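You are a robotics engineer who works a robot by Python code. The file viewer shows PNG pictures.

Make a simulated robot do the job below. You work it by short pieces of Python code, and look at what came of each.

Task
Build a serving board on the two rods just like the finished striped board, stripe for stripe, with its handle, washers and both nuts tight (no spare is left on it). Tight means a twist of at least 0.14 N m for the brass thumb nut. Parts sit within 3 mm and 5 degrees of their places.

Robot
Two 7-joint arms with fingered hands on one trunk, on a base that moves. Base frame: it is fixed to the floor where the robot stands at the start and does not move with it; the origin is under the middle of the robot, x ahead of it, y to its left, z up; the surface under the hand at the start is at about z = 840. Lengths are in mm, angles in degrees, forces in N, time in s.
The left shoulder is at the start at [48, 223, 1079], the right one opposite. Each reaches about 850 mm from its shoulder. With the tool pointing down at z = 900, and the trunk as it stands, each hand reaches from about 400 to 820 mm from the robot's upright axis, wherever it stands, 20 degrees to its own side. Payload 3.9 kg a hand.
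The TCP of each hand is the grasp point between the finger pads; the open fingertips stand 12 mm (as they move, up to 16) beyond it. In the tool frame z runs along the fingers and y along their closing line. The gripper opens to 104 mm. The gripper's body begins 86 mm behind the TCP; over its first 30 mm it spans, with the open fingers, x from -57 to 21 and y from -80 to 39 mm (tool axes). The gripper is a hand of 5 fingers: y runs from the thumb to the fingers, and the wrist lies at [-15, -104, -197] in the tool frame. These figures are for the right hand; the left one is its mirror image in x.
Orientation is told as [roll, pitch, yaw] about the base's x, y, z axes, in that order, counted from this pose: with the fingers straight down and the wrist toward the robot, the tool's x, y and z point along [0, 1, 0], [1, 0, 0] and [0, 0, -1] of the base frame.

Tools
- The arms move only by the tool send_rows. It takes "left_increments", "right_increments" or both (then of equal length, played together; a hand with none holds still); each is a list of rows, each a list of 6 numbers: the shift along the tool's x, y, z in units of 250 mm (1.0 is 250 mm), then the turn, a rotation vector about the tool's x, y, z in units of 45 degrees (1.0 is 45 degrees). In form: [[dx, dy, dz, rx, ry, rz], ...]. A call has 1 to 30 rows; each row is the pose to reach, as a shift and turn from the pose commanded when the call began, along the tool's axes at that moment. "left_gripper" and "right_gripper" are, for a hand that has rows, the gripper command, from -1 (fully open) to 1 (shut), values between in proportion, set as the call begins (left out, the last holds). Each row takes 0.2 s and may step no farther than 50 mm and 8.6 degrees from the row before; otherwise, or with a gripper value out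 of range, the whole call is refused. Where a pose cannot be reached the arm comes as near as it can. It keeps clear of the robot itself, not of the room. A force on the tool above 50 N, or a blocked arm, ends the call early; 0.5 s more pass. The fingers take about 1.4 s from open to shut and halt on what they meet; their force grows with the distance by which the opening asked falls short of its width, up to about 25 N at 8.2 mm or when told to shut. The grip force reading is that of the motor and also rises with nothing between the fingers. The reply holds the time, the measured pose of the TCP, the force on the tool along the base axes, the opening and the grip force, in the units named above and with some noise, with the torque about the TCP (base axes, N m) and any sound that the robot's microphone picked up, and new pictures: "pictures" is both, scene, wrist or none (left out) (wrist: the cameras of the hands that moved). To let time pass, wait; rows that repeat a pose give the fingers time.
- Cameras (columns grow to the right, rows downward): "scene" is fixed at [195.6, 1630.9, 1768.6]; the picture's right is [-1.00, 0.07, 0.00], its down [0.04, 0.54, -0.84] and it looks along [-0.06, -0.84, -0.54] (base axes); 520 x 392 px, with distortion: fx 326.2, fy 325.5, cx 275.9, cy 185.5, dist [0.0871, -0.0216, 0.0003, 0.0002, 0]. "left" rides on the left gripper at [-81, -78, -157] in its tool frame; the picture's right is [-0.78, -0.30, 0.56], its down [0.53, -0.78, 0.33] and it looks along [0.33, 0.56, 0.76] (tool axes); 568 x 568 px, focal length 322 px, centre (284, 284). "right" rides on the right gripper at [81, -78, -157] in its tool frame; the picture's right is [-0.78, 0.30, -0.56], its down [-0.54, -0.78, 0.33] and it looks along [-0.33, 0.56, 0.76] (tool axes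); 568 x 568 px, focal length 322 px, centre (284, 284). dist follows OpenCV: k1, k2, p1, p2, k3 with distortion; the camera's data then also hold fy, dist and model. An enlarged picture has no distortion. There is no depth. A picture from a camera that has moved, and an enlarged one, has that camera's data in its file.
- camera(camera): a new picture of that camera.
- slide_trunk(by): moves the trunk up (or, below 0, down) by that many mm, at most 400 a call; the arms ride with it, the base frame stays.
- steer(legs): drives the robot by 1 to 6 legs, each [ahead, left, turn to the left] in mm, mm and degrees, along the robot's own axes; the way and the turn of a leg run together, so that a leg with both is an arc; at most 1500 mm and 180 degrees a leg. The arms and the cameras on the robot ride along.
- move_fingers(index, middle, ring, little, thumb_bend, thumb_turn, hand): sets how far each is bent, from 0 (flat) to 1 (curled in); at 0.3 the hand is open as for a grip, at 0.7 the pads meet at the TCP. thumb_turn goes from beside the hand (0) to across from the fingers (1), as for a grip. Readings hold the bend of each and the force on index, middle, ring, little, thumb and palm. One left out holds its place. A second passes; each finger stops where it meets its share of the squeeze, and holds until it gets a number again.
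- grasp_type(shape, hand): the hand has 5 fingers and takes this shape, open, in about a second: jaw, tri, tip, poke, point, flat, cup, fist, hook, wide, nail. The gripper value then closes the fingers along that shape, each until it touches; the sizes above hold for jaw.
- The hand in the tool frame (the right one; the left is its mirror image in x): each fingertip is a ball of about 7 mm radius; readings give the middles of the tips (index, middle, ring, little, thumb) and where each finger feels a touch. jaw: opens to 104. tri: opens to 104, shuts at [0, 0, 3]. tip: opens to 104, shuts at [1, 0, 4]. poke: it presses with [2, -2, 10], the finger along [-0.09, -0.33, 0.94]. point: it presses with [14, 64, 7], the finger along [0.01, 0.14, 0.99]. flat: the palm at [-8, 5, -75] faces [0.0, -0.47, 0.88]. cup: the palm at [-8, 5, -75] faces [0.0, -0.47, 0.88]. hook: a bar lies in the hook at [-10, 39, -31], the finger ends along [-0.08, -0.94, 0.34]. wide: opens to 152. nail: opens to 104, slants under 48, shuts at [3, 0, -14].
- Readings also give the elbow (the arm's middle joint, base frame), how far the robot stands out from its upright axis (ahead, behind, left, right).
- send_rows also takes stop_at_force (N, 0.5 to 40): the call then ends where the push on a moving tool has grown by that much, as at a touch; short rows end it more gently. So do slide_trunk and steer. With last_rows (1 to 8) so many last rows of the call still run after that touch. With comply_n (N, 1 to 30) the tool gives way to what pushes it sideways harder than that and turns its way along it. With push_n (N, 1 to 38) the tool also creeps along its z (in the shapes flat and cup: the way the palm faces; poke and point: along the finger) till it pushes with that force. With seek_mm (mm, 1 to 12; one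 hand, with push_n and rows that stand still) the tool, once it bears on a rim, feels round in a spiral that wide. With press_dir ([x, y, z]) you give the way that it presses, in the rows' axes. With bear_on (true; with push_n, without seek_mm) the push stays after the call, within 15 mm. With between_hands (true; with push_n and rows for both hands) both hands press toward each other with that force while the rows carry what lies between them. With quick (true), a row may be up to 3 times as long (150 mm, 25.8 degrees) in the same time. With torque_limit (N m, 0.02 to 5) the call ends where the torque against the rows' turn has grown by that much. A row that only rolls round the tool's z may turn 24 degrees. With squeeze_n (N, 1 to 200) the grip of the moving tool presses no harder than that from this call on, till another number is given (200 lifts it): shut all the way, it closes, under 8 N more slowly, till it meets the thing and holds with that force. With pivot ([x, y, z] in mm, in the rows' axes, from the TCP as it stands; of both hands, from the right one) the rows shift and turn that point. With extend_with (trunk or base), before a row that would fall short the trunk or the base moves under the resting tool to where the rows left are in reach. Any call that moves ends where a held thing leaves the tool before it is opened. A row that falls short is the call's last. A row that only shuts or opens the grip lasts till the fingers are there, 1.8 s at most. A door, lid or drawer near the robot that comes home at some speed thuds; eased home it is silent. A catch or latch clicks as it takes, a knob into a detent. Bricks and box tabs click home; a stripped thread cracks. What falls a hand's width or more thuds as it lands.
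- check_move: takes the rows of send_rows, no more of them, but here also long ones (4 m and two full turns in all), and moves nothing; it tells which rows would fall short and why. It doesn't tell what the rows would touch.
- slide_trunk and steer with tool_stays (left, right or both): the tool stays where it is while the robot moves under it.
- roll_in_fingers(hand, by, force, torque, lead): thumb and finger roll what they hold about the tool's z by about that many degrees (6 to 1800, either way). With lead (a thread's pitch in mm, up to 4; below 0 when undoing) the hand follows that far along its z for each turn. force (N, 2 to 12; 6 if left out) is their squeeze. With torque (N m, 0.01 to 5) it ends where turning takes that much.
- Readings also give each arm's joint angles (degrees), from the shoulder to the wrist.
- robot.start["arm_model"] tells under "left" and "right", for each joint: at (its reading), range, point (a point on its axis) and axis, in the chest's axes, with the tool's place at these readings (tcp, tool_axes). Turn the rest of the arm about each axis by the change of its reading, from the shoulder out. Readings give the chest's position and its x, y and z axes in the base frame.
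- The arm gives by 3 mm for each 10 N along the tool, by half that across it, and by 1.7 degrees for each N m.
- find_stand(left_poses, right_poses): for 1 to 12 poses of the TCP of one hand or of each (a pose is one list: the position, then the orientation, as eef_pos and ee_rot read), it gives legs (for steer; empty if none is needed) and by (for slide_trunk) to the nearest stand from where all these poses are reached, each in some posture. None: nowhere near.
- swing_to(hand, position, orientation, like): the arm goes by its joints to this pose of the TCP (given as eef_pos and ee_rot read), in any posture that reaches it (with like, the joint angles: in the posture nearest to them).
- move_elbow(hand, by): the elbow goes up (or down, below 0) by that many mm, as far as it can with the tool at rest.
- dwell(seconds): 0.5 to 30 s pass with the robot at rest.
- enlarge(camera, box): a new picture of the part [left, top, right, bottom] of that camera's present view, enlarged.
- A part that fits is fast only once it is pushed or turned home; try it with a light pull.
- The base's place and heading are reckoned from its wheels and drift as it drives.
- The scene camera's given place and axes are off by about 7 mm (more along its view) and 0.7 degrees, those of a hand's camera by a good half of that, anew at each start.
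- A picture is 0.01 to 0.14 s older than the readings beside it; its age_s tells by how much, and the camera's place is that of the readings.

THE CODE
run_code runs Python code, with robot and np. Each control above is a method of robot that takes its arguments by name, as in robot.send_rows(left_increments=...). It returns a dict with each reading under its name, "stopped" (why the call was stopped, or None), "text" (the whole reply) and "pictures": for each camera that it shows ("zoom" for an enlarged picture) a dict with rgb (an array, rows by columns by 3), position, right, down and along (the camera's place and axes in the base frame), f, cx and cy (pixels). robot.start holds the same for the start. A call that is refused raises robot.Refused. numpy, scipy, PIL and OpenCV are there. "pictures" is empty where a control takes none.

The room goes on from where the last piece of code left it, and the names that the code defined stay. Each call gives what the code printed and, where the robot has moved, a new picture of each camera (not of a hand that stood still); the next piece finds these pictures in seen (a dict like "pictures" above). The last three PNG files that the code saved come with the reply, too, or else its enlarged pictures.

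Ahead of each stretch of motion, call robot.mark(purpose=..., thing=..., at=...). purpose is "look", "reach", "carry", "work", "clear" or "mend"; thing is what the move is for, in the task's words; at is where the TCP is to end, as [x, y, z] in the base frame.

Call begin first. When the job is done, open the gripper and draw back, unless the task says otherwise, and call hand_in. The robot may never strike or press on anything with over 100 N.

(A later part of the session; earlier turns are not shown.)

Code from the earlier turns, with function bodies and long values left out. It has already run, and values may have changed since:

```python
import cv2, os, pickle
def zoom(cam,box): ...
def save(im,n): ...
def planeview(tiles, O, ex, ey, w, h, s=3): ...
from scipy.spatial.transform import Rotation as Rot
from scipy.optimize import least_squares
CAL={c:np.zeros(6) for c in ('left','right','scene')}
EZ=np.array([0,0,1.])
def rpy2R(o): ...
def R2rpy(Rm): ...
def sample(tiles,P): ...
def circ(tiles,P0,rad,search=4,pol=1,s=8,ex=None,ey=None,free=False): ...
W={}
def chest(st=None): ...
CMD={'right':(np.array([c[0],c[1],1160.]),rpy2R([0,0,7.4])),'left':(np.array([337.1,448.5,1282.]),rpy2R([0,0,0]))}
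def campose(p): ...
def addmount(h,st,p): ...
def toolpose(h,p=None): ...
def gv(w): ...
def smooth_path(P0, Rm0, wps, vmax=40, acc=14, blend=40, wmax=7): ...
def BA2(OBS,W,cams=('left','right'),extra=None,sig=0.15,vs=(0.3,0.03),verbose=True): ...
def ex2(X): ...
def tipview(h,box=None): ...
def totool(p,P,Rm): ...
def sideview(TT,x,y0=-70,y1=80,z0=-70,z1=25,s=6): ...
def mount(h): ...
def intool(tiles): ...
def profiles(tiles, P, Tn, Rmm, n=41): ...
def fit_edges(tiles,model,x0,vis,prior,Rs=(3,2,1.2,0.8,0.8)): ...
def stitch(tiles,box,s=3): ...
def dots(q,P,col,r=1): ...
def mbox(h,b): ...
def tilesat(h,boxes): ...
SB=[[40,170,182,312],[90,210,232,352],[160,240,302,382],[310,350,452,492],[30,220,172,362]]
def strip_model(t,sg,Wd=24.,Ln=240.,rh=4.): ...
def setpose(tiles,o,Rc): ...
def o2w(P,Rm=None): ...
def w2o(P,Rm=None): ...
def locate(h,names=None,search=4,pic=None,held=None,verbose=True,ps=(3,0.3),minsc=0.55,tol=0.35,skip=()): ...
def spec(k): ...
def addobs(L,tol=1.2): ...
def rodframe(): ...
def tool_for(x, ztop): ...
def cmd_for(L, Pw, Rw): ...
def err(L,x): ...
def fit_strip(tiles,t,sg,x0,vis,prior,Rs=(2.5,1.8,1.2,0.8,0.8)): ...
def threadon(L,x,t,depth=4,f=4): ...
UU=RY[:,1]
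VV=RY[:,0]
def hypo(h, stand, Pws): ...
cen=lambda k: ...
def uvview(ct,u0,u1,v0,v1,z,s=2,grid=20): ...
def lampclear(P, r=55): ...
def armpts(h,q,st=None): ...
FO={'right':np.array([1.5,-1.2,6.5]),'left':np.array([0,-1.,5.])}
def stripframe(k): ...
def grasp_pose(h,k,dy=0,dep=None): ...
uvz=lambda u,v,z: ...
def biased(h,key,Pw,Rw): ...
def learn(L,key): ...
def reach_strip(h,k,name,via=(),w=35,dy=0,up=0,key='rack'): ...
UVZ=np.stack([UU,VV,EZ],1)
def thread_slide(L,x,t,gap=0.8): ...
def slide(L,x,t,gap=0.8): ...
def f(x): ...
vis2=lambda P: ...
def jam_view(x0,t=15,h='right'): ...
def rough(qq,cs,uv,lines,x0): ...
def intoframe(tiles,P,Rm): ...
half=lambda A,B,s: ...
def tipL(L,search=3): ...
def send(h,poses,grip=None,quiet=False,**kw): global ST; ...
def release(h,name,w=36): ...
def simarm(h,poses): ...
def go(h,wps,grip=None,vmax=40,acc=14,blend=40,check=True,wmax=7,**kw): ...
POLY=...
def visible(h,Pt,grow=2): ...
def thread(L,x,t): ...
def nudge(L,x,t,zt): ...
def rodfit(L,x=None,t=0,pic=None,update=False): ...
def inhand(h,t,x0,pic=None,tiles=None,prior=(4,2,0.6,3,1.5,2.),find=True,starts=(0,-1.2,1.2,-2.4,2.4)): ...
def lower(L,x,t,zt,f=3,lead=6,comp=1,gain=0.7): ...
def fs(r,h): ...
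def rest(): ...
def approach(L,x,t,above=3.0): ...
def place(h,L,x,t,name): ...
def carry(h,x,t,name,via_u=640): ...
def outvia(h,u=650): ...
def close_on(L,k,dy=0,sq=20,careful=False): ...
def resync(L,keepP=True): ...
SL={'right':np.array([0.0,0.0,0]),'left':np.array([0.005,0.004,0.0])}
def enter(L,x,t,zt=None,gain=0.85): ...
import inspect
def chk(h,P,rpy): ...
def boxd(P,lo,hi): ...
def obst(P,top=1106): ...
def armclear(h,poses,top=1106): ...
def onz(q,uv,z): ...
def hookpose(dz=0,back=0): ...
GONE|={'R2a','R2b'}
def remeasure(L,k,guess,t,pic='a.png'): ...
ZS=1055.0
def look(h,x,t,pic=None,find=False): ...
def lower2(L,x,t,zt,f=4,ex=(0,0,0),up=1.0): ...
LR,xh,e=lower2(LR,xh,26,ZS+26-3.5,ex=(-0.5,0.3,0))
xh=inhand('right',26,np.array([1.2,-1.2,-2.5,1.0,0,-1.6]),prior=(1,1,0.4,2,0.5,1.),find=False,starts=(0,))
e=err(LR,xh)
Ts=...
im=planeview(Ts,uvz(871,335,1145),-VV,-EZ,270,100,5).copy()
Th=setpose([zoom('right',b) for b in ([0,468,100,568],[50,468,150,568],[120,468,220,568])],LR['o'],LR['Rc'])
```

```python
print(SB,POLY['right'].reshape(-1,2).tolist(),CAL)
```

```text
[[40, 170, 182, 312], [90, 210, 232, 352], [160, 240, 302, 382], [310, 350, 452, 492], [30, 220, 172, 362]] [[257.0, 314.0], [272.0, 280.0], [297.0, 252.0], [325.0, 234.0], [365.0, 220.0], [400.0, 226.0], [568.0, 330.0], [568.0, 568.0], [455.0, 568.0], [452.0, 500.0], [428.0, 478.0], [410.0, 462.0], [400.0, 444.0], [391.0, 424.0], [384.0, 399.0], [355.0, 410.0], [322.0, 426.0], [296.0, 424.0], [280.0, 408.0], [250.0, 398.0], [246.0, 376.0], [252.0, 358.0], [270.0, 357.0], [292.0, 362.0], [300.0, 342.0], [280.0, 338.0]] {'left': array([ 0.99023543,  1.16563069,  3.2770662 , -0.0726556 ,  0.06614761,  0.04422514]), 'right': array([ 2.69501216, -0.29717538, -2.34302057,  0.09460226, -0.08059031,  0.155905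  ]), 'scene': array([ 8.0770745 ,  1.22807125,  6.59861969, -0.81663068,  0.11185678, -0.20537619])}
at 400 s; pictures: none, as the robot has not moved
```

```python
HB=36.3
def handle_model(oc):
    # oc: camera in the handle's frame (origin: middle of the bar, x left, y ahead, z down)
    M=[];T=[];G=[]
    def ring(cx,z,r,n,g,sel=None):
        for a in np.linspace(0,2*np.pi,n,endpoint=False):
            d=np.array([np.cos(a),np.sin(a),0]);p=np.array([cx,0,z])+r*d
            if r>8 and d[0]*np.sign(cx)<-0.9:continue
            if sel is not None and not sel(d,p):continue
            M.append(p);T.append([-d[1],d[0],0]);G.append(g)
    for s in (1,-1):
        ring(80*s,HB-6,10.4,48,0+(s<0)*4,lambda d,p:d@(oc-p)<0)
        ring(80*s,HB-6,10.4,48,1+(s<0)*4,lambda d,p:d@(oc-p)>10)
        ring(80*s,HB,10.4,48,2+(s<0)*4,lambda d,p:d@(oc-p)>10)
        ring(80*s,HB-6,3.75,24,3+(s<0)*4)
    def cyl(xs,z,r,g):
        v=oc-[0,0,z];v[0]=0;D=np.linalg.norm(v);v/=D;w=np.cross([1,0,0],v)
        for sg in (1,-1):
            n=v*r/D+sg*w*np.sqrt(1-(r/D)**2)
            for x in xs:M.append(np.array([x,0,z])+r*n);T.append([1,0,0]);G.append(g)
    cyl(np.arange(-30,31,2.),0,5.8,8);cyl(np.arange(53,68,2.),HB-3,2.85,9);cyl(np.arange(-67,-52,2.),HB-3,2.85,9)
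    return np.array(M),np.array(T,float),np.array(G)
def fit_handle(h,x0,prior=(3,2,1.5,8,2,2),pic='b.png',Rs=(2.5,1.8,1.2,0.8,0.8),tiles=None,hide=None):
    tiles=tiles or tilesat(h,[[120,230,240,350],[200,270,320,390],[290,370,410,490]]);TT=intool(tiles);o=TT[0]['position']
    x=np.array(x0,float);x00=x.copy();prior=np.array(prior,float);rot=lambda x:Rot.from_rotvec(np.radians(x[3:6])).as_matrix()
    for Rmm in Rs:
        M,Tm,G=handle_model(rot(x).T@(o-x[:3]));tf=lambda y:M@rot(y).T+y[:3]
        P=tf(x);T=Tm@rot(x).T;v=visible(h,P,0)
        if hide is not None:v&=~hide(P,G)
        off,ok,N,b=profiles(TT,P,T,Rmm);ok&=v&(G!=1)&(G!=5)
        Q=P+off[:,None]*N;n=np.cross(T,Q-o);n/=np.linalg.norm(n,axis=1)[:,None];m=ok.sum()
        f=lambda y:np.r_[((tf(y)[ok]-o)*n[ok]).sum(1)/0.1,(y-x00)/prior]
        def loss(z):
            r=np.vstack([np.log1p(z),1/(1+z),-1/(1+z)**2]);r[0,m:]=z[m:];r[1,m:]=1;r[2,m:]=0;return r
        s=least_squares(f,x,loss=loss,f_scale=max(1,Rmm*2));x=s.x
    e=s.fun[:m]*0.1;sd=np.sqrt(np.diag(np.linalg.inv(s.jac.T@s.jac)))
    print('   handle in hand',x.round(2),'sd',sd.round(2),'inl',{int(g):(int((abs(e[G[ok]==g])<0.2).sum()),int((G[ok]==g).sum())) for g in set(G[ok])})
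    if pic:
        q=stitch(TT,mbox(h,[120,230,410,490]),4);q['rgb']=(255*(q['rgb']/255.)**0.6).astype(np.uint8);dots(q,tf(x)[v],(0,0,255),1.5);dots(q,Q[ok],(0,255,0),1);save(q['rgb'],pic)
    return x
# eyes, measured anew
for k in ('eyeL','eyeR'):
    P,sc,im=circ(Th,W[k],10.4,2,0);print(k,P@UVZ,W[k]@UVZ,sc,circ.r)
release('right','dotted brown strip'); ZS=1081.1
d=W['eyeL']-W['eyeR'];RH=rpy2R([0,0,np.degrees(np.arctan2(-d[0],d[1]))]);hc=(W['eyeL']+W['eyeR'])/2+[0,0,HB-6]
PwH=hc-RH@FO['right']
P0,Rc=CMD['right'];P,Rm=biased('right','rack',PwH+[0,0,10],RH)
robot.mark(purpose='reach',thing='handle',at=w2o(PwH).round(1).tolist())
r=go('right',[(np.r_[P0[:2],1125],Rc),(w2o(uvz(505,192,1118)),Rm),(P+[0,0,110],Rm),(P,Rm)],grip=gv(30),vmax=42,acc=10,blend=35)
LR=locate('right',pic='c.png');print(((LR['P']-PwH)@UVZ).round(2),r['right_elbow'])
x0=np.r_[LR['R'].T@(hc-LR['P']),np.degrees(Rot.from_matrix(LR['R'].T@RH).as_rotvec())];print(x0.round(2))
xH=fit_handle('right',x0)
```

```text
eyeL [469.71891708 267.2243361  844.0481118 ] [469.31503453 266.95947654 844.0481118 ] 0.5822357555531746 10.746240024193503
eyeR [469.65001466 106.99870238 843.67654129] [469.77017609 107.07220212 843.67654129] 0.6388512565771067 10.526624923882427
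released 34.4 401.9 [-0.6, -0.5, 0.2]
t 405.1 right [438.6, 252.1, 894.3] [-0.5, -0.1, 7.5] F [0.3, 0.6, -0.2] T [0.01, -0.02, 0.02] w 30.4 q [104, 6, -117, 138, 52, -91, 138] | cmd [439.9 251.1 891.8] [-0.5 -0.3  7.9]
right located: tool [438.33 249.53 893.18] [-0.59 -0.06  7.49] shift [-1.45 -0.88 -0.46] [-0.    0.   -0.01] n 2 sd [0.3  0.32 0.44 0.08 0.08 0.06] rms 0.01 out []
[-2.28  1.4  12.52] [525.1, 29.8, 1226.2]
[ 0.3   1.06 19.02  0.05  0.59 -0.58]
   handle in hand [-1.13  2.58 22.48 -0.3   3.36 -1.77] sd [0.21 0.25 0.55 0.13 0.47 0.21] inl {0: (19, 19), 2: (9, 10), 3: (15, 19), 8: (37, 37), 9: (13, 14)}
at 405 s; pictures: scene, right, c.png, b.png
```

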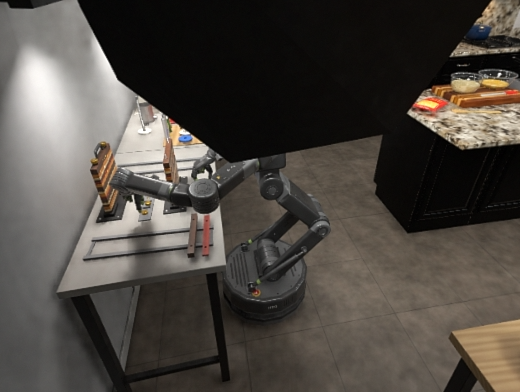

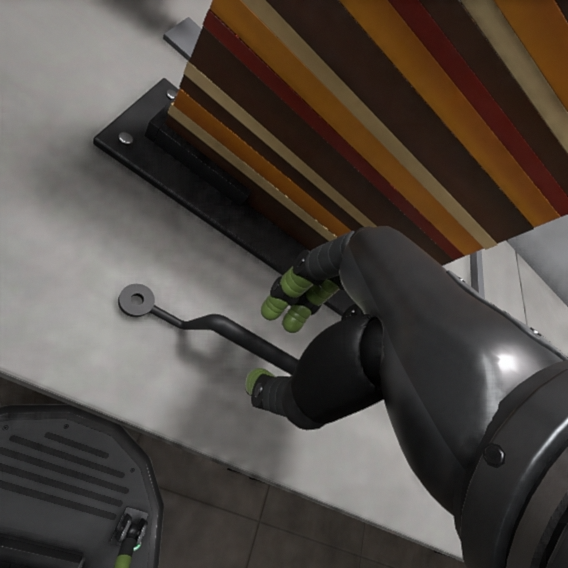

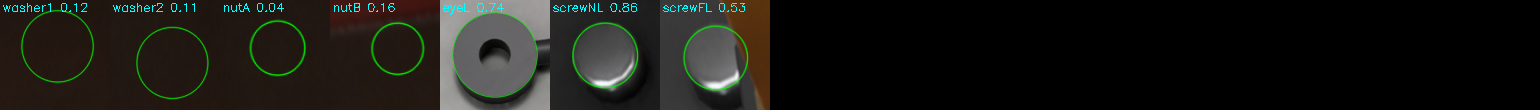

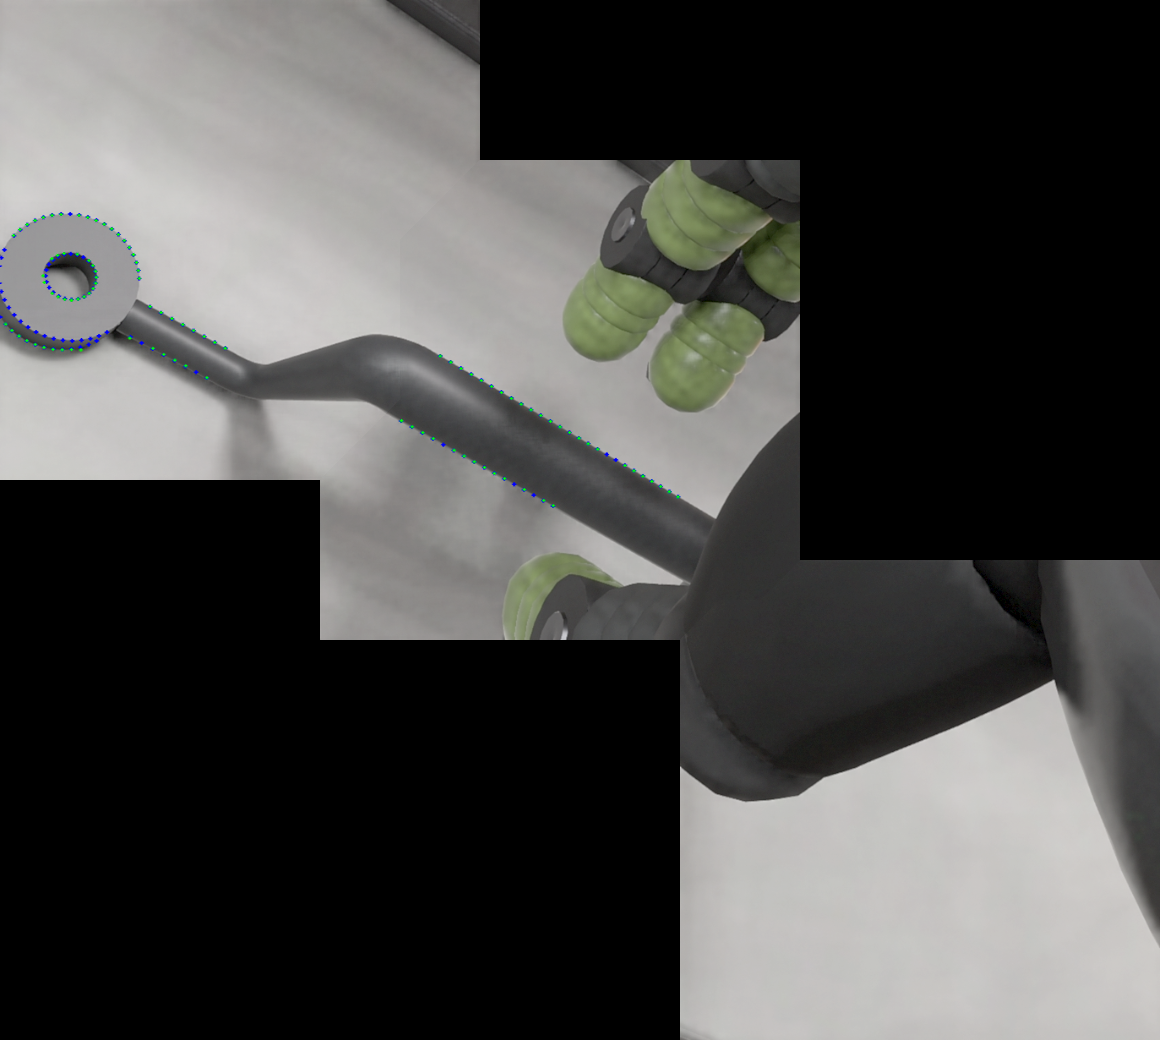

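```python
HD=dict(re=10.4,rh=3.75,rb=5.8,rl=2.85,te=6.0)
src=inspect.getsource(handle_model).replace('10.4',"HD['re']").replace('3.75',"HD['rh']").replace('5.8,8',"HD['rb'],8").replace('2.85',"HD['rl']").replace('HB-6',"HB-HD['te']")
exec(src)
HBOX=[[100,240,220,360],[190,270,310,390],[290,360,410,480]]
tl=tilesat('right',HBOX);TT=intool(tl);o=TT[0]['position']
xx=fit_handle('right',x0,prior=(1,1,0.1,0.3,0.05,0.1),tiles=tl,pic=None)
Rx=Rot.from_rotvec(np.radians(xx[3:])).as_matrix();M,Tm,G=handle_model(Rx.T@(o-xx[:3]));P=M@Rx.T+xx[:3];T=Tm@Rx.T
off,ok,N,b=profiles(TT,P,T,0.9);ok&=visible('right',P,0);Q=P+off[:,None]*N;n=np.cross(T,Q-o);n/=np.linalg.norm(n,axis=1)[:,None];ok&=(G!=1)&(G<4)|ok&(G>7)
keys=['re','rh','rb','rl','te'];h0=dict(HD);oc=Rx.T@(o-xx[:3]);D=[]
for k in keys:
    HD[k]+=0.001;D.append((handle_model(oc)[0]-M)*1000);HD.update(h0)
HB+=0.001;D.append((handle_model(oc)[0]-M)*1000);HB-=0.001
def f(y):
    R_=Rot.from_rotvec(np.radians(y[3:6])).as_matrix();Mm=M+sum(a*d for a,d in zip(y[6:],D));t=y[:3]-R_@[0,0,y[11]-y[10]]
    return np.r_[(((Mm@R_.T+t)[ok]-o)*n[ok]).sum(1)/0.08,(y[:6]-x0)/[1,1,0.2,0.15,0.1,0.15],y[6:]/[.5,.5,.5,.5,.5,1.5]]
s=least_squares(f,np.r_[x0,np.zeros(6)],loss='soft_l1');print((s.x[:6]-x0).round(2),dict(zip(keys+['HB'],s.x[6:].round(2))),np.sqrt(np.mean(s.fun[:ok.sum()]**2))*0.08)
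```

```text
handle in hand [ 0.29  1.   19.06 -0.31  0.61 -0.52] sd [0.04 0.05 0.1  0.13 0.05 0.06] inl {0: (21, 21), 2: (15, 15), 3: (18, 19), 8: (33, 39), 9: (14, 14)}
[-0.03  0.08 -0.01  0.    0.03  0.03] {'re': np.float64(0.05), 'rh': np.float64(0.14), 'rb': np.float64(-0.1), 'rl': np.float64(-0.05), 'te': np.float64(-0.44), 'HB': np.float64(-0.67)} 0.03683106877427882
at 405 s; pictures: 2121_zoom.png, 2122_zoom.png, 2123_zoom.png
```

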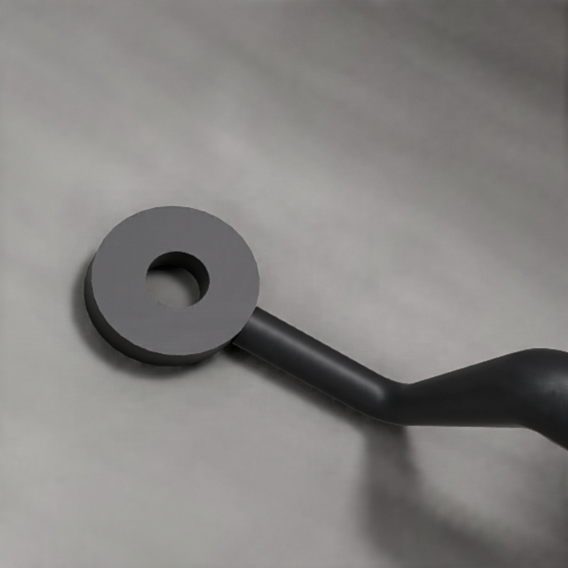

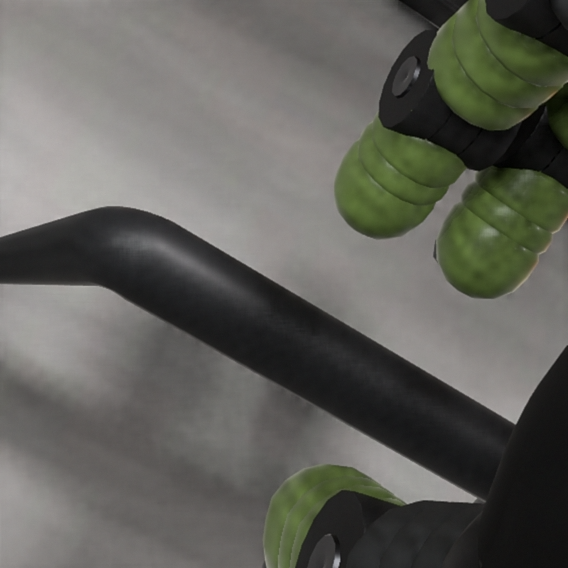

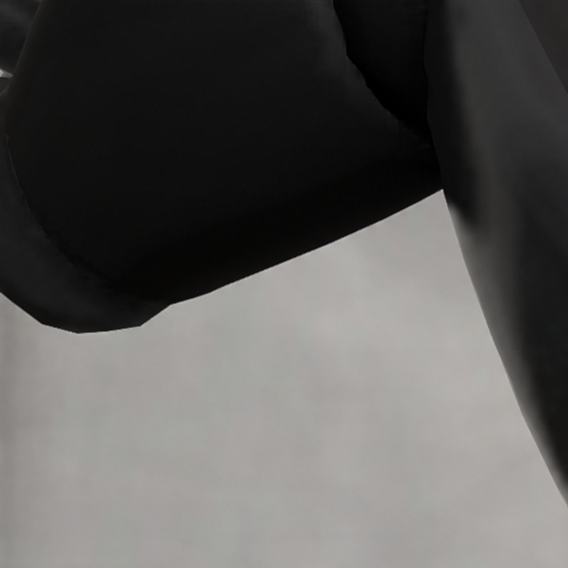

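```python
for k,d_ in zip(keys,s.x[6:11]):HD[k]+=d_
HB+=s.x[11];print(HD,HB)
hc=(W['eyeL']+W['eyeR'])/2+[0,0,HB-HD['te']]
PwH=hc+10*RH[:,0]-RH@FO['right']
tg=cmd_for(LR,PwH,RH)
r=go('right',[tg],vmax=8,acc=6,check=False)
LR=locate('right');print(((LR['P']-PwH)@UVZ).round(2),r['right_fingertips'])
x0=np.r_[LR['R'].T@(hc-LR['P']),np.degrees(Rot.from_matrix(LR['R'].T@RH).as_rotvec())];print(x0.round(2))
```

```text
{'re': np.float64(10.451990833192461), 'rh': np.float64(3.8865973437438766), 'rb': np.float64(5.697194789230502), 'rl': np.float64(2.8021850118596054), 'te': np.float64(5.55607248756784)} 35.63309020506866
t 406.4 right [441.3, 260.1, 881.5] [0.4, -0.2, 8.1] F [-1.1, -0.2, 0.4] T [0.0, -0.03, -0.02] w 30.4 q [100, 7, -117, 136, 48, -93, 136] | cmd [440.9 259.9 879. ] [ 0.1 -0.2  8.4]
right located: tool [440.57 257.73 880.27] [ 0.26 -0.13  8.  ] shift [-0.61 -0.82 -0.04] [-0.    0.    0.01] n 2 sd [0.28 0.31 0.42 0.08 0.08 0.06] rms 0.01 out []
[ 1.09 -0.78 -0.17] [[9.3, 22.1, 4.1], [-8.7, 22.8, 3.9], [-25.3, -7.2, -55.6], [-35.5, -7.9, -62.1], [0.7, -23.2, 2.8]]
[-7.74 -2.29  6.29  0.13 -0.26 -0.07]
at 406 s; pictures: scene, right, 2128_zoom.png, 2129_zoom.png, 2130_zoom.png
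```

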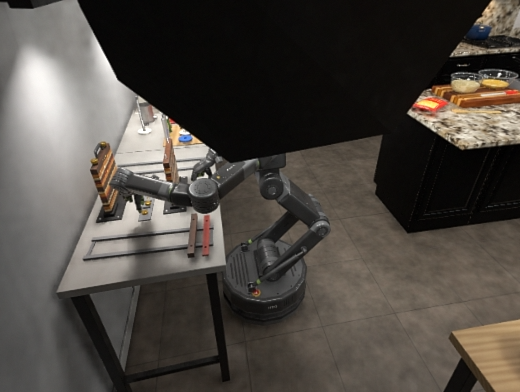

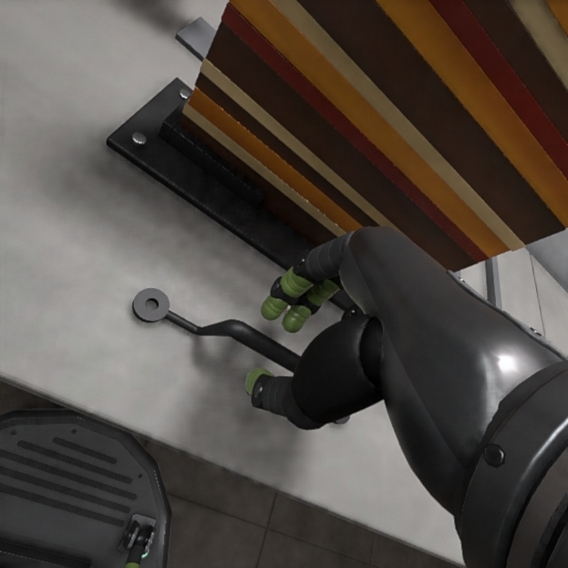

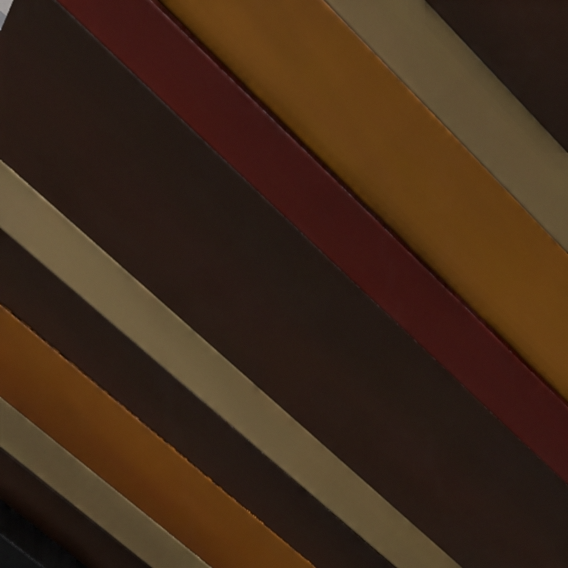

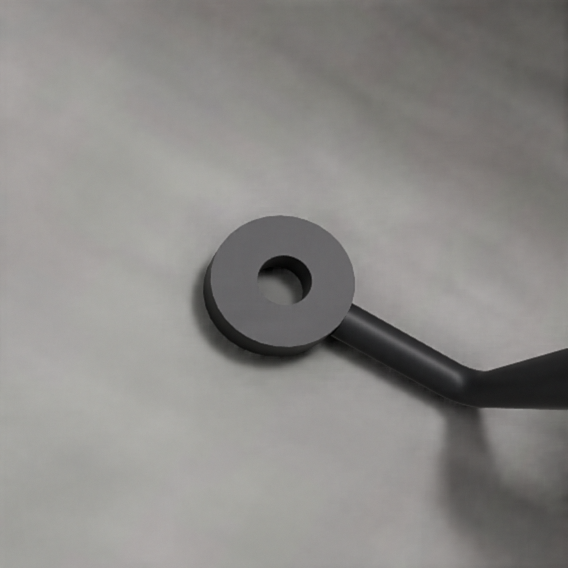

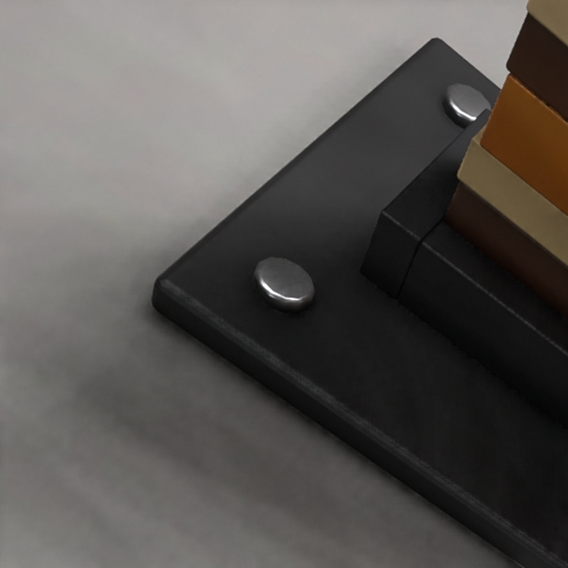

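```python
P0,Rc=CMD['right']
r=send('right',[(P0-UU*1.0,Rc)]*5,grip=1,squeeze_n=12);print(r['right_finger forces'],r['right_fingertips'],r.get('right_touch'))
GONE|={'eyeL','eyeR'}
POLY0=POLY['right'].copy()
pp=POLY0.reshape(-1,2).copy();pp[14]=[384,397];pp[15]=[355,406];pp[16]=[323,418];pp[17]=[298,420];POLY['right']=pp.reshape(POLY0.shape).astype(POLY0.dtype)
x0[1]=-1.2
xH=fit_handle('right',x0,prior=(2,2,1,8,1.5,2),tiles=tilesat('right',HBOX))
```

```text
t 408.5 right [440.7, 260.0, 882.1] [0.5, -0.2, 8.0] F [-0.7, -0.4, 3.2] T [0.03, 0.03, -0.02] w 3.1 q [100, 6, -117, 136, 48, -93, 136] | cmd [439.9 259.8 879. ] [ 0.1 -0.2  8.4]
[7.2, 4.3, 0.1, 0.1, 12.7, 0.0] [[9.2, 8.0, 5.2], [-7.8, 7.6, 3.0], [-24.1, -7.4, -61.6], [-35.2, -6.9, -67.3], [0.5, -11.0, 3.5]] [[9.3, 2.7, 5.4], [-7.9, 2.8, 5.8], None, None, [-0.4, -8.3, 4.9]]
   handle in hand [-8.09 -2.03  8.55 -1.21 -0.78 -0.88] sd [0.14 0.21 0.43 0.15 0.28 0.09] inl {0: (1, 2), 2: (15, 16), 3: (2, 8), 4: (13, 13), 6: (6, 6), 7: (7, 7), 8: (13, 17), 9: (4, 4)}
at 409 s; pictures: scene, right, b.png
```

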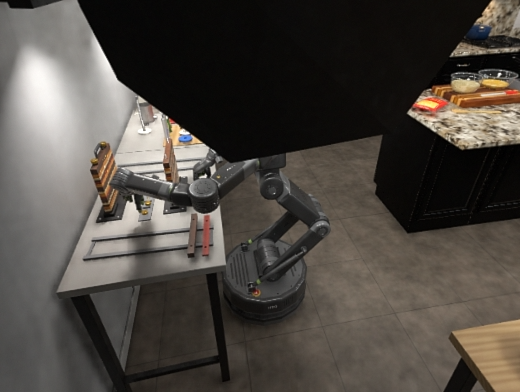

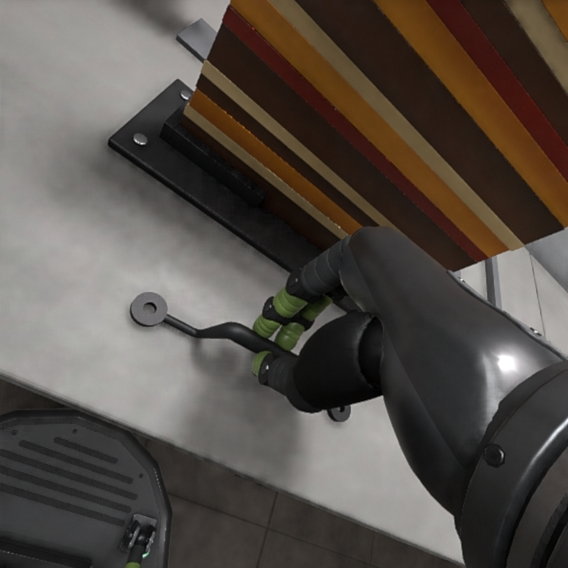

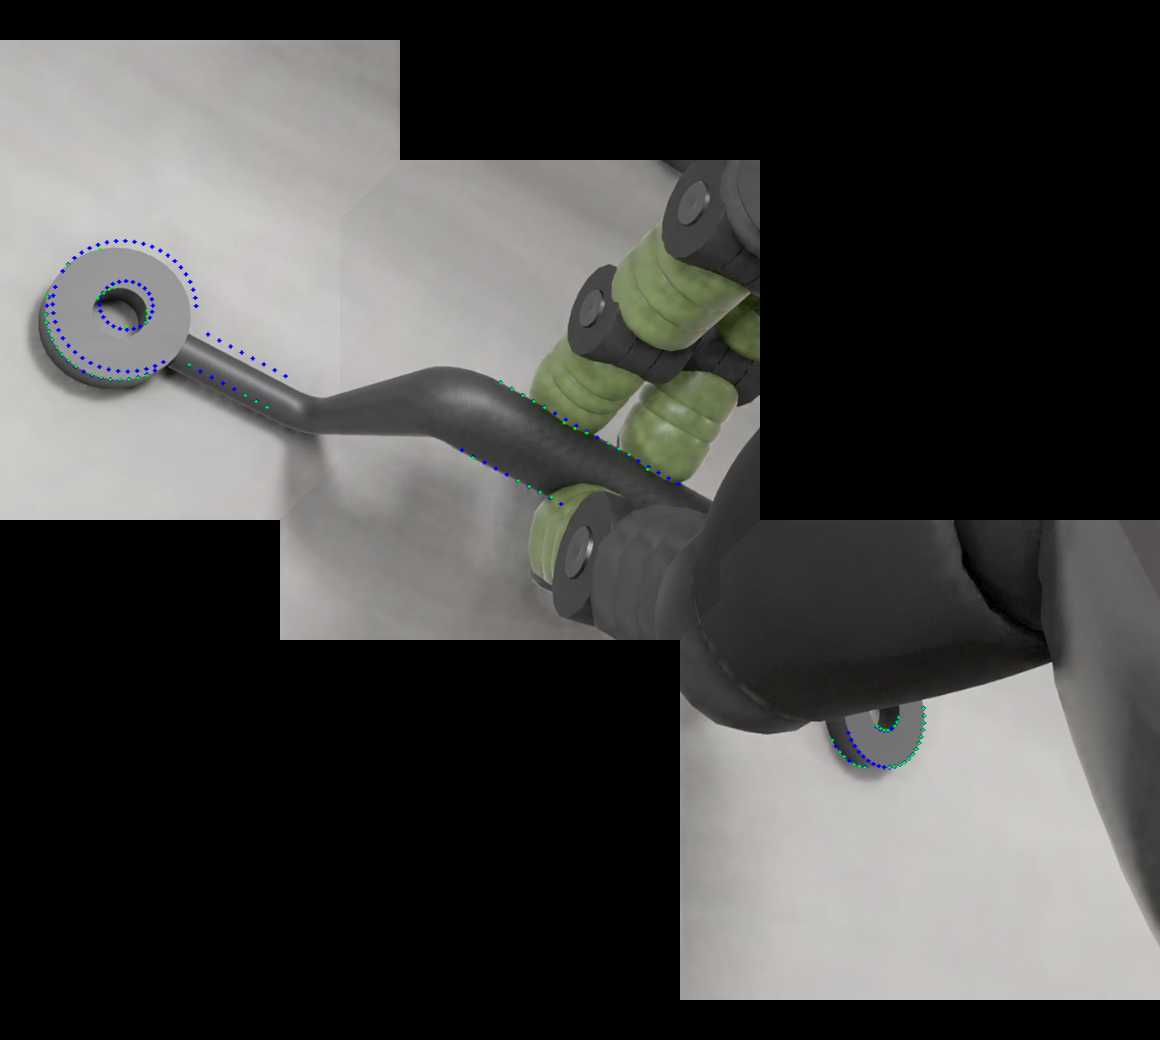

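```python
src=inspect.getsource(fit_handle).replace("    print('   handle in hand'","    fit_handle.sc=np.exp(-0.5*(e/0.12)**2).sum()\n    if verbose:print('   handle in hand'").replace('hide=None)','hide=None,verbose=True)')
exec(src)
def handle_inhand(h,x0,prior=(2,2,1.5,10,3,3),pic='b.png',search=7):
    tl=tilesat(h,HBOX);TT=intool(tl);x0=np.array(x0,float);R_=Rot.from_rotvec(np.radians(x0[3:])).as_matrix()
    E=x0[:3]+R_@[80,0,HB-HD['te']];P,sc,_=circ(TT,E,HD['re'],search,0,ex=np.array([1.,0,0]),ey=np.array([0,1.,0]));d=P-E;out=[]
    for a in (0,0.5,1):
        for b in (0,-1.5,1.5):
            x1=x0.copy();x1[0]+=d[0];x1[4]+=b;dy=d[1]-0.4*80*np.radians(b);x1[5]+=a*np.degrees(dy/80);x1[3]-=(1-a)*np.degrees(dy/30);x1[0]-=30*np.radians(b)
            x=fit_handle(h,x1,prior,None,tiles=tl,verbose=False);out.append((fit_handle.sc,x))
    out.sort(key=lambda a:-a[0]);print('   eye shift',d.round(1),'alts',[(round(a),round(float(x[2]),1),round(float(x[4]),1)) for a,x in out[:5]])
    return fit_handle(h,out[0][1],prior,pic,Rs=(0.8,0.8),tiles=tl)
xH=handle_inhand('right',np.array([-7.8,-2,6.9,0,0,0]))
```

```text
eye shift [-0.4 -3.2  0. ] alts [(112, 7.4, -0.2), (112, 7.3, -0.2), (111, 7.3, -0.2), (111, 7.3, -0.2), (111, 7.4, -0.2)]
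   handle in hand [-8.1  -2.42  7.35  0.31 -0.2  -1.65] sd [0.05 0.08 0.16 0.07 0.1  0.04] inl {0: (20, 20), 2: (16, 17), 3: (22, 22), 4: (10, 10), 6: (8, 8), 7: (8, 8), 8: (15, 17), 9: (13, 16)}
at 409 s; pictures: b.png
```

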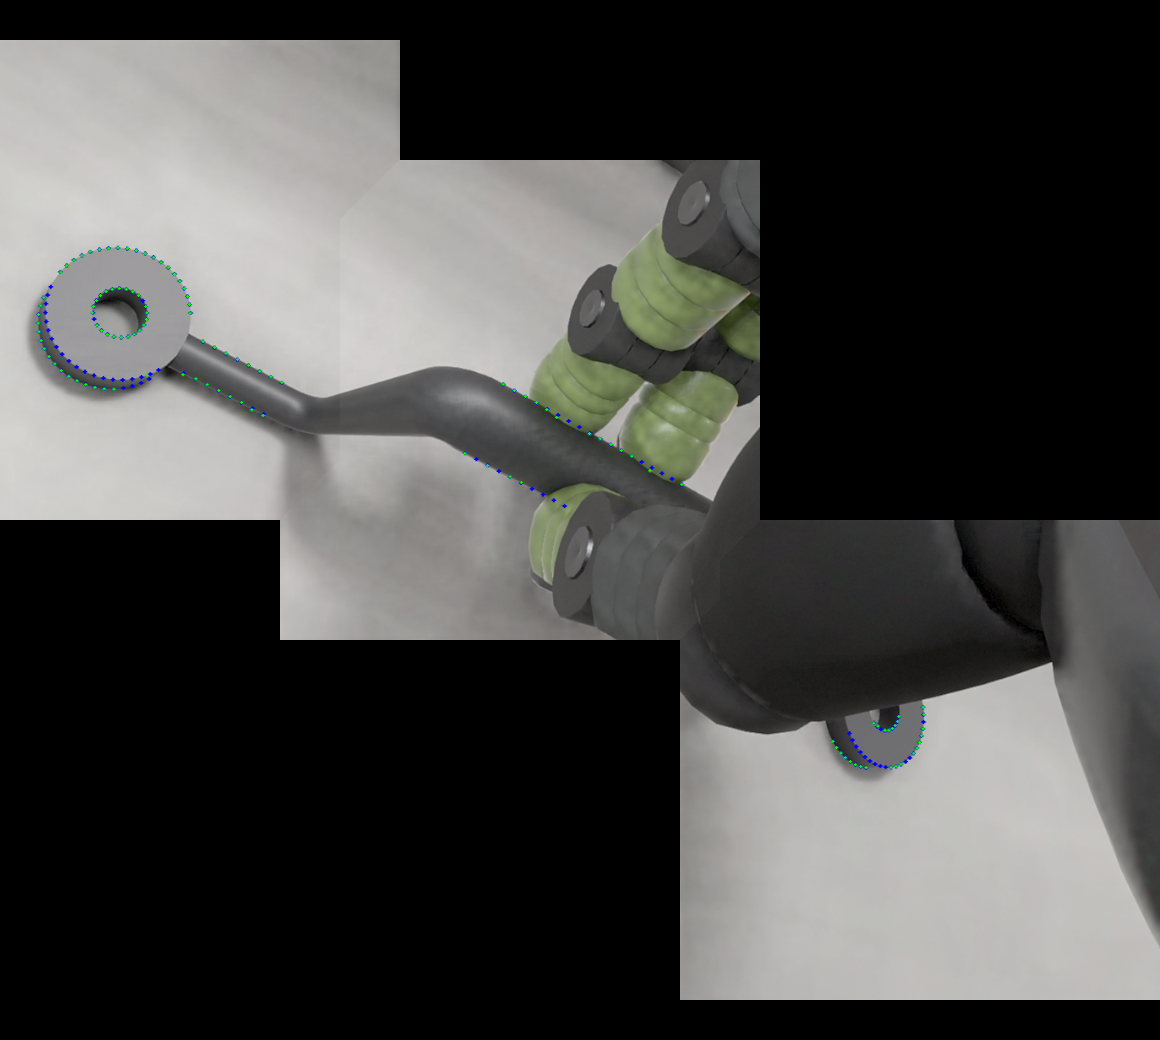

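```python
robot.mark(purpose='carry',thing='handle',at=w2o(tool_for(xH,ZS+HB)[0]).round(1).tolist())
P0,Rc=CMD['right']
r=send('right',[(P0+[0,0,z],Rc) for z in (4,10,16)]);print(r['right_finger forces'],r['right_fingertips'],r.get('right_touch'))
xH=handle_inhand('right',xH)
```

```text
t 409.8 right [439.9, 260.4, 894.6] [0.3, -0.1, 8.1] F [0.4, 0.1, -0.7] T [-0.02, -0.01, -0.02] w 0.0 q [101, 7, -114, 137, 51, -93, 135] | cmd [440.4 261.7 894.9] [ 0.4 -0.2  8.1]
   STOP stopped in row 3 (right hand): the held thing left the tool; the commanded pose is now the measured one
[0.0, 0.0, 0.0, 0.1, 0.0, 0.0] [[7.8, 2.3, 3.9], [-8.9, 3.6, 1.7], [-25.2, -5.3, -63.8], [-37.1, -6.3, -70.4], [-0.6, -3.9, 0.8]] None
   eye shift [-0.  -7.9  0. ] alts [(53, 15.3, -3.0), (52, 9.9, -7.1), (51, 12.3, -5.4), (49, 10.7, -5.5), (47, 9.7, -7.1)]
   handle in hand [-6.86  2.16 15.56 11.54 -3.08 -3.14] sd [0.13 0.13 0.29 0.13 0.22 0.09] inl {0: (10, 14), 2: (14, 14), 3: (13, 16), 6: (4, 5), 7: (2, 2), 8: (7, 15), 9: (16, 16)}
at 410 s; pictures: scene, right, b.png
```

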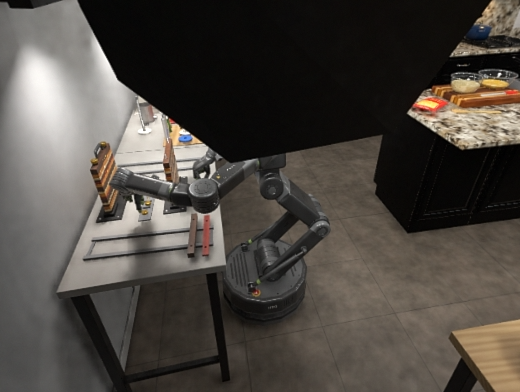

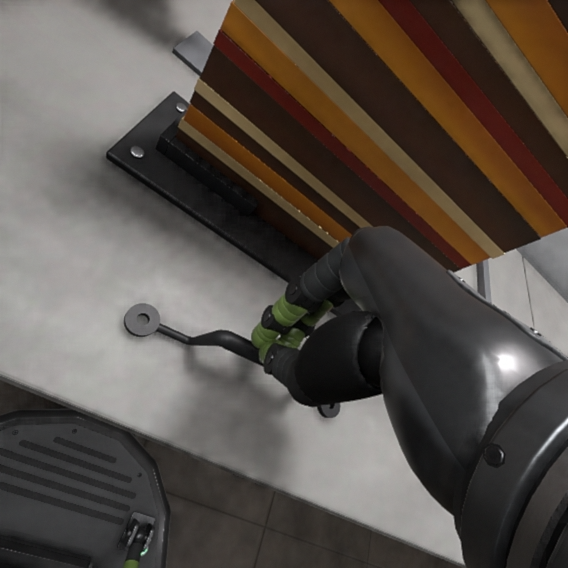

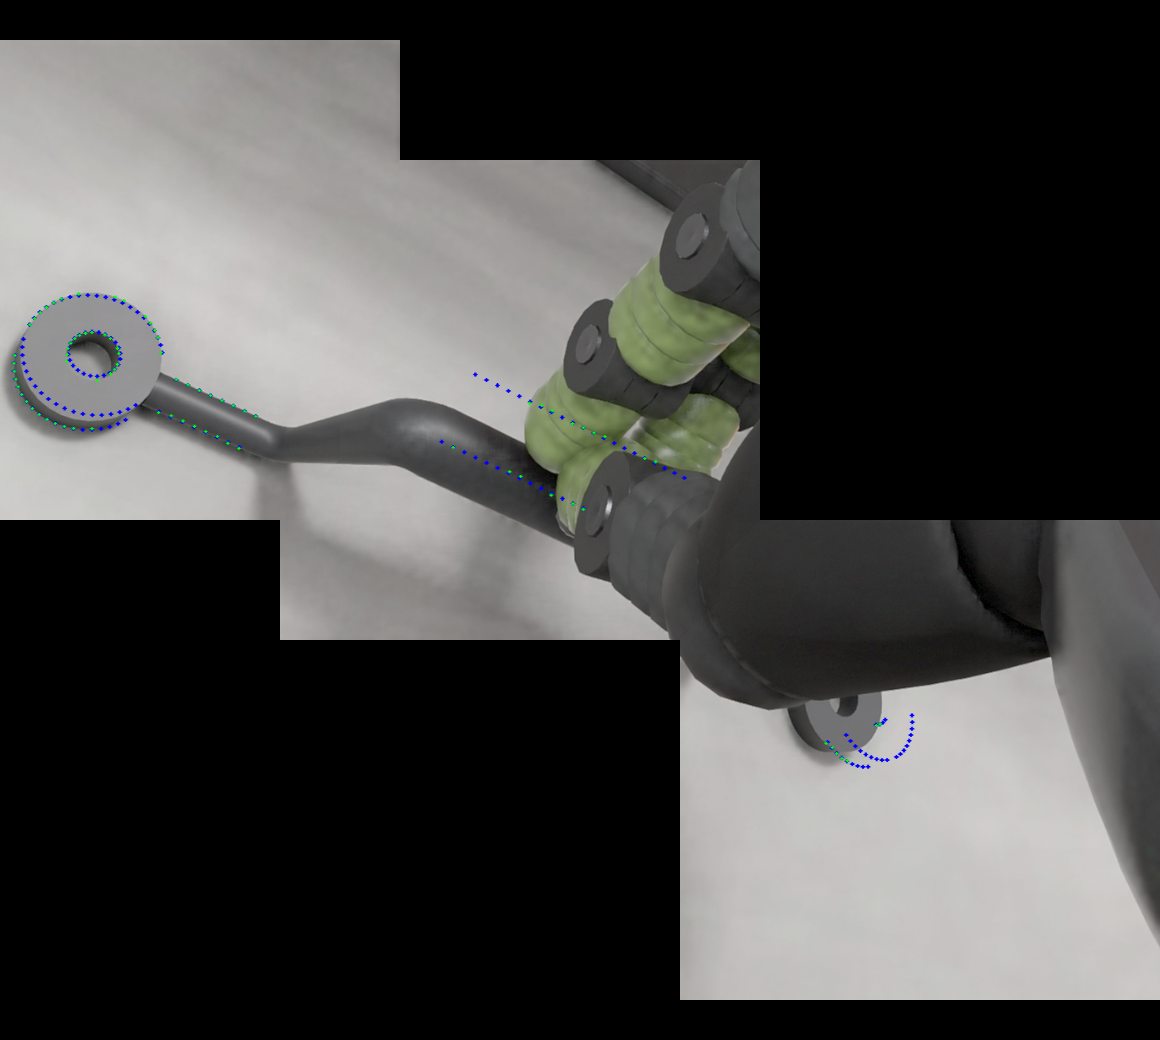

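```python
LR=locate('right',pic='c.png')
q=setpose([LR['p']],LR['o'],LR['Rc'])[0]
Tt=setpose(tilesat('right',[[90,270,190,370],[280,360,380,460]]),LR['o'],LR['Rc'])
for k,uv in (('eyeL',(142.5,318.7)),('eyeR',(331,406))):
    P,sc,im=circ(Tt,onz(q,uv,843.85),10.45 if k=='eyeL' else 3.89,2.5,0);print(k,(P@UVZ).round(2),(W[k]@UVZ).round(2),sc,circ.r)
    if k=='eyeL':EL=P
    else:ER=P
d=EL-ER;print(np.linalg.norm(d));RH=rpy2R([0,0,np.degrees(np.arctan2(-d[0],d[1]))]);hc=EL-80*RH[:,0]+[0,0,HB-HD['te']]
x0=np.r_[LR['R'].T@(hc-LR['P']),np.degrees(Rot.from_matrix(LR['R'].T@RH).as_rotvec())];print(x0.round(2))
xH=fit_handle('right',x0,prior=(1,1,0.3,0.2,0.15,1),tiles=tilesat('right',HBOX),hide=lambda P,G:(G==8)&(P[:,0]<17),Rs=(1.2,0.8,0.8))
```

```text
right located: tool [438.56 258.03 895.25] [ 0.39 -0.13  8.02] shift [-2.1  -3.29  0.09] [-0.01  0.03 -0.09] n 2 sd [0.72 0.57 1.09 0.12 0.08 0.1 ] rms 0.11 out []
eyeL [461.71 266.74 843.85] [469.32 266.96 844.05] 0.6915436553619614 10.53730833379551
eyeR [472.92 106.66 843.85] [469.77 107.07 843.68] 0.5436396186517939 3.5959098947884773
160.47338979527842
[-8.51 -2.64 21.26  0.15 -0.39 -3.88]
   handle in hand [-8.63 -2.43 20.89  0.23 -0.22 -4.06] sd [0.04 0.07 0.14 0.09 0.08 0.03] inl {0: (19, 19), 2: (15, 15), 3: (23, 23), 4: (8, 8), 6: (4, 4), 8: (5, 5), 9: (11, 15)}
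at 410 s; pictures: c.png, b.png
```

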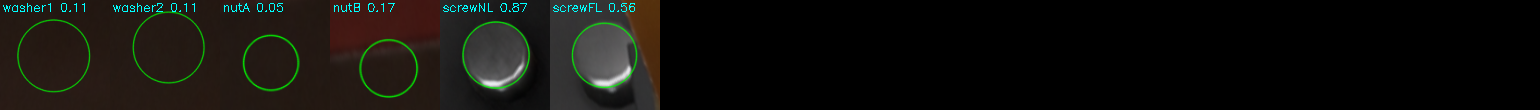

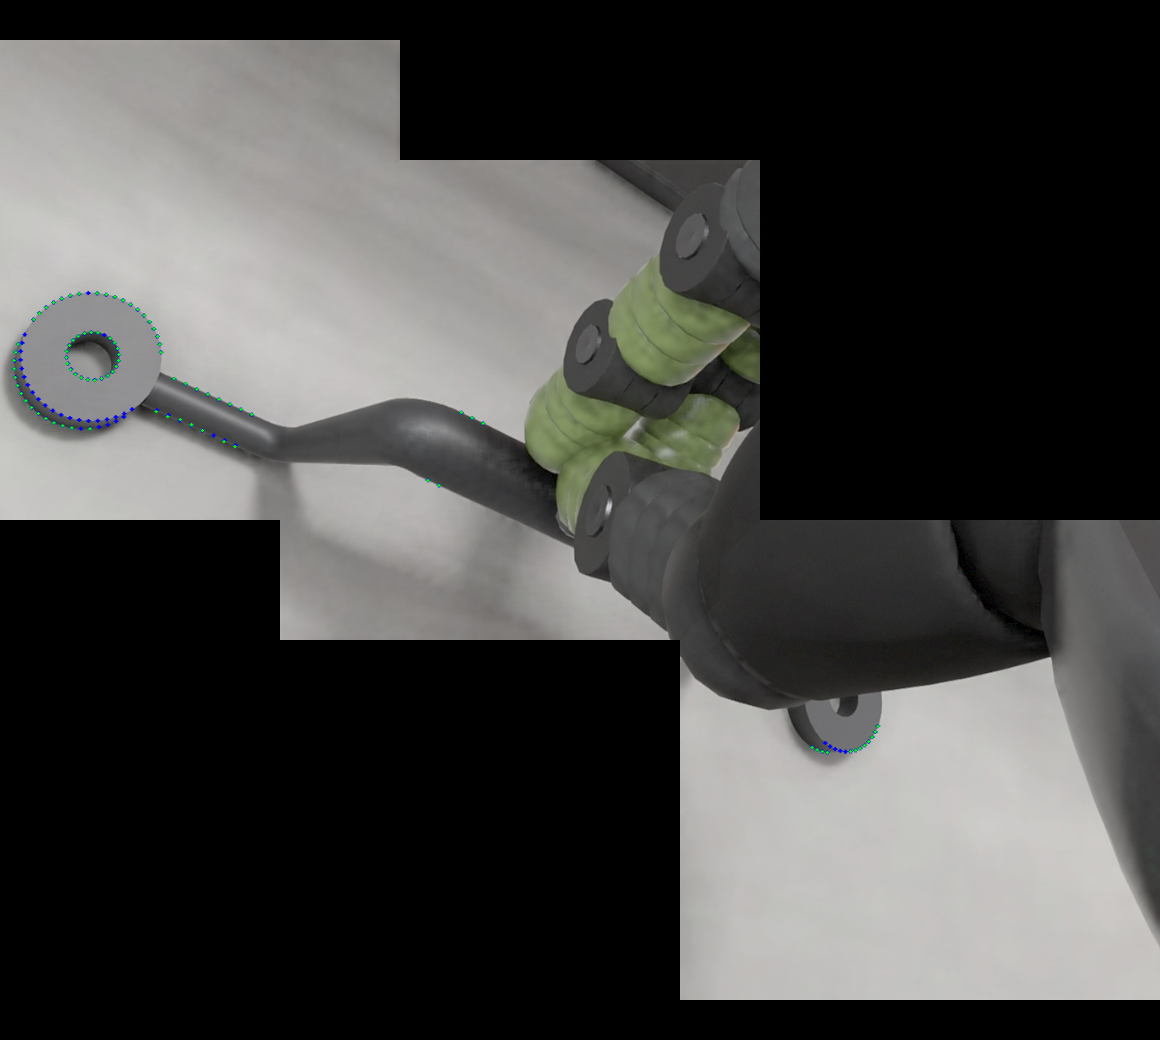

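```python
Rh_=LR['R']@Rot.from_rotvec(np.radians(xH[3:])).as_matrix();hc=LR['P']+LR['R']@xH[:3];RH=rpy2R([0,0,R2rpy(Rh_)[2]])
PwH=hc-RH@np.array([-7.5,-1.4,3.0])
robot.mark(purpose='mend',thing='handle',at=w2o(PwH).round(1).tolist())
tg=cmd_for(LR,PwH,RH);P0,Rc=CMD['right']
up=np.r_[tg[0][:2],P0[2]]
r=send('right',[((P0+up)/2,half(Rc,tg[1],0.5)),(up,tg[1]),(up-[0,0,2],tg[1]),(up+(tg[0]-up)*0.45,tg[1]),(up+(tg[0]-up)*0.85,tg[1]),tg],grip=gv(26))
print(r['right_finger forces'],r['right_fingertips'])
LR2=locate('right');x0=np.r_[LR2['R'].T@(hc-LR2['P']),np.degrees(Rot.from_matrix(LR2['R'].T@RH).as_rotvec())];print(x0.round(2))
xH=fit_handle('right',x0,prior=(1,1,1,0.3,0.2,1),tiles=tilesat('right',HBOX),Rs=(1.8,1.2,0.8,0.8))
```

```text
t 411.5 right [438.0, 258.8, 876.2] [0.2, 0.0, 12.0] F [-0.6, 0.4, 0.8] T [-0.01, 0.04, -0.01] w 26.2 q [99, 8, -118, 137, 45, -91, 132] | cmd [439.  260.6 876.9] [ 0.  -0.  12.2]
[0.1, 0.0, 0.0, 0.0, 0.0, 0.1] [[9.4, 20.2, 4.7], [-9.4, 19.7, 4.1], [-24.7, -6.4, -54.8], [-36.1, -7.7, -62.3], [0.0, -22.2, 3.8]]
right located: tool [438.46 257.09 875.07] [ 0.23  0.02 12.15] shift [-1.09 -1.76 -1.98] [-0.01  0.01 -0.  ] n 1 sd [2.32 1.26 2.54 0.08 0.08 0.08] rms 0.0 out []
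[-7.4  -2.69  0.75 -0.02 -0.23  0.06]
   handle in hand [-7.14 -1.38  1.97  0.13  0.04 -0.02] sd [0.05 0.07 0.14 0.06 0.09 0.04] inl {0: (21, 21), 2: (16, 17), 3: (22, 22), 4: (10, 10), 6: (4, 4), 7: (0, 2), 8: (27, 27), 9: (12, 14)}
at 411 s; pictures: scene, right, b.png
```

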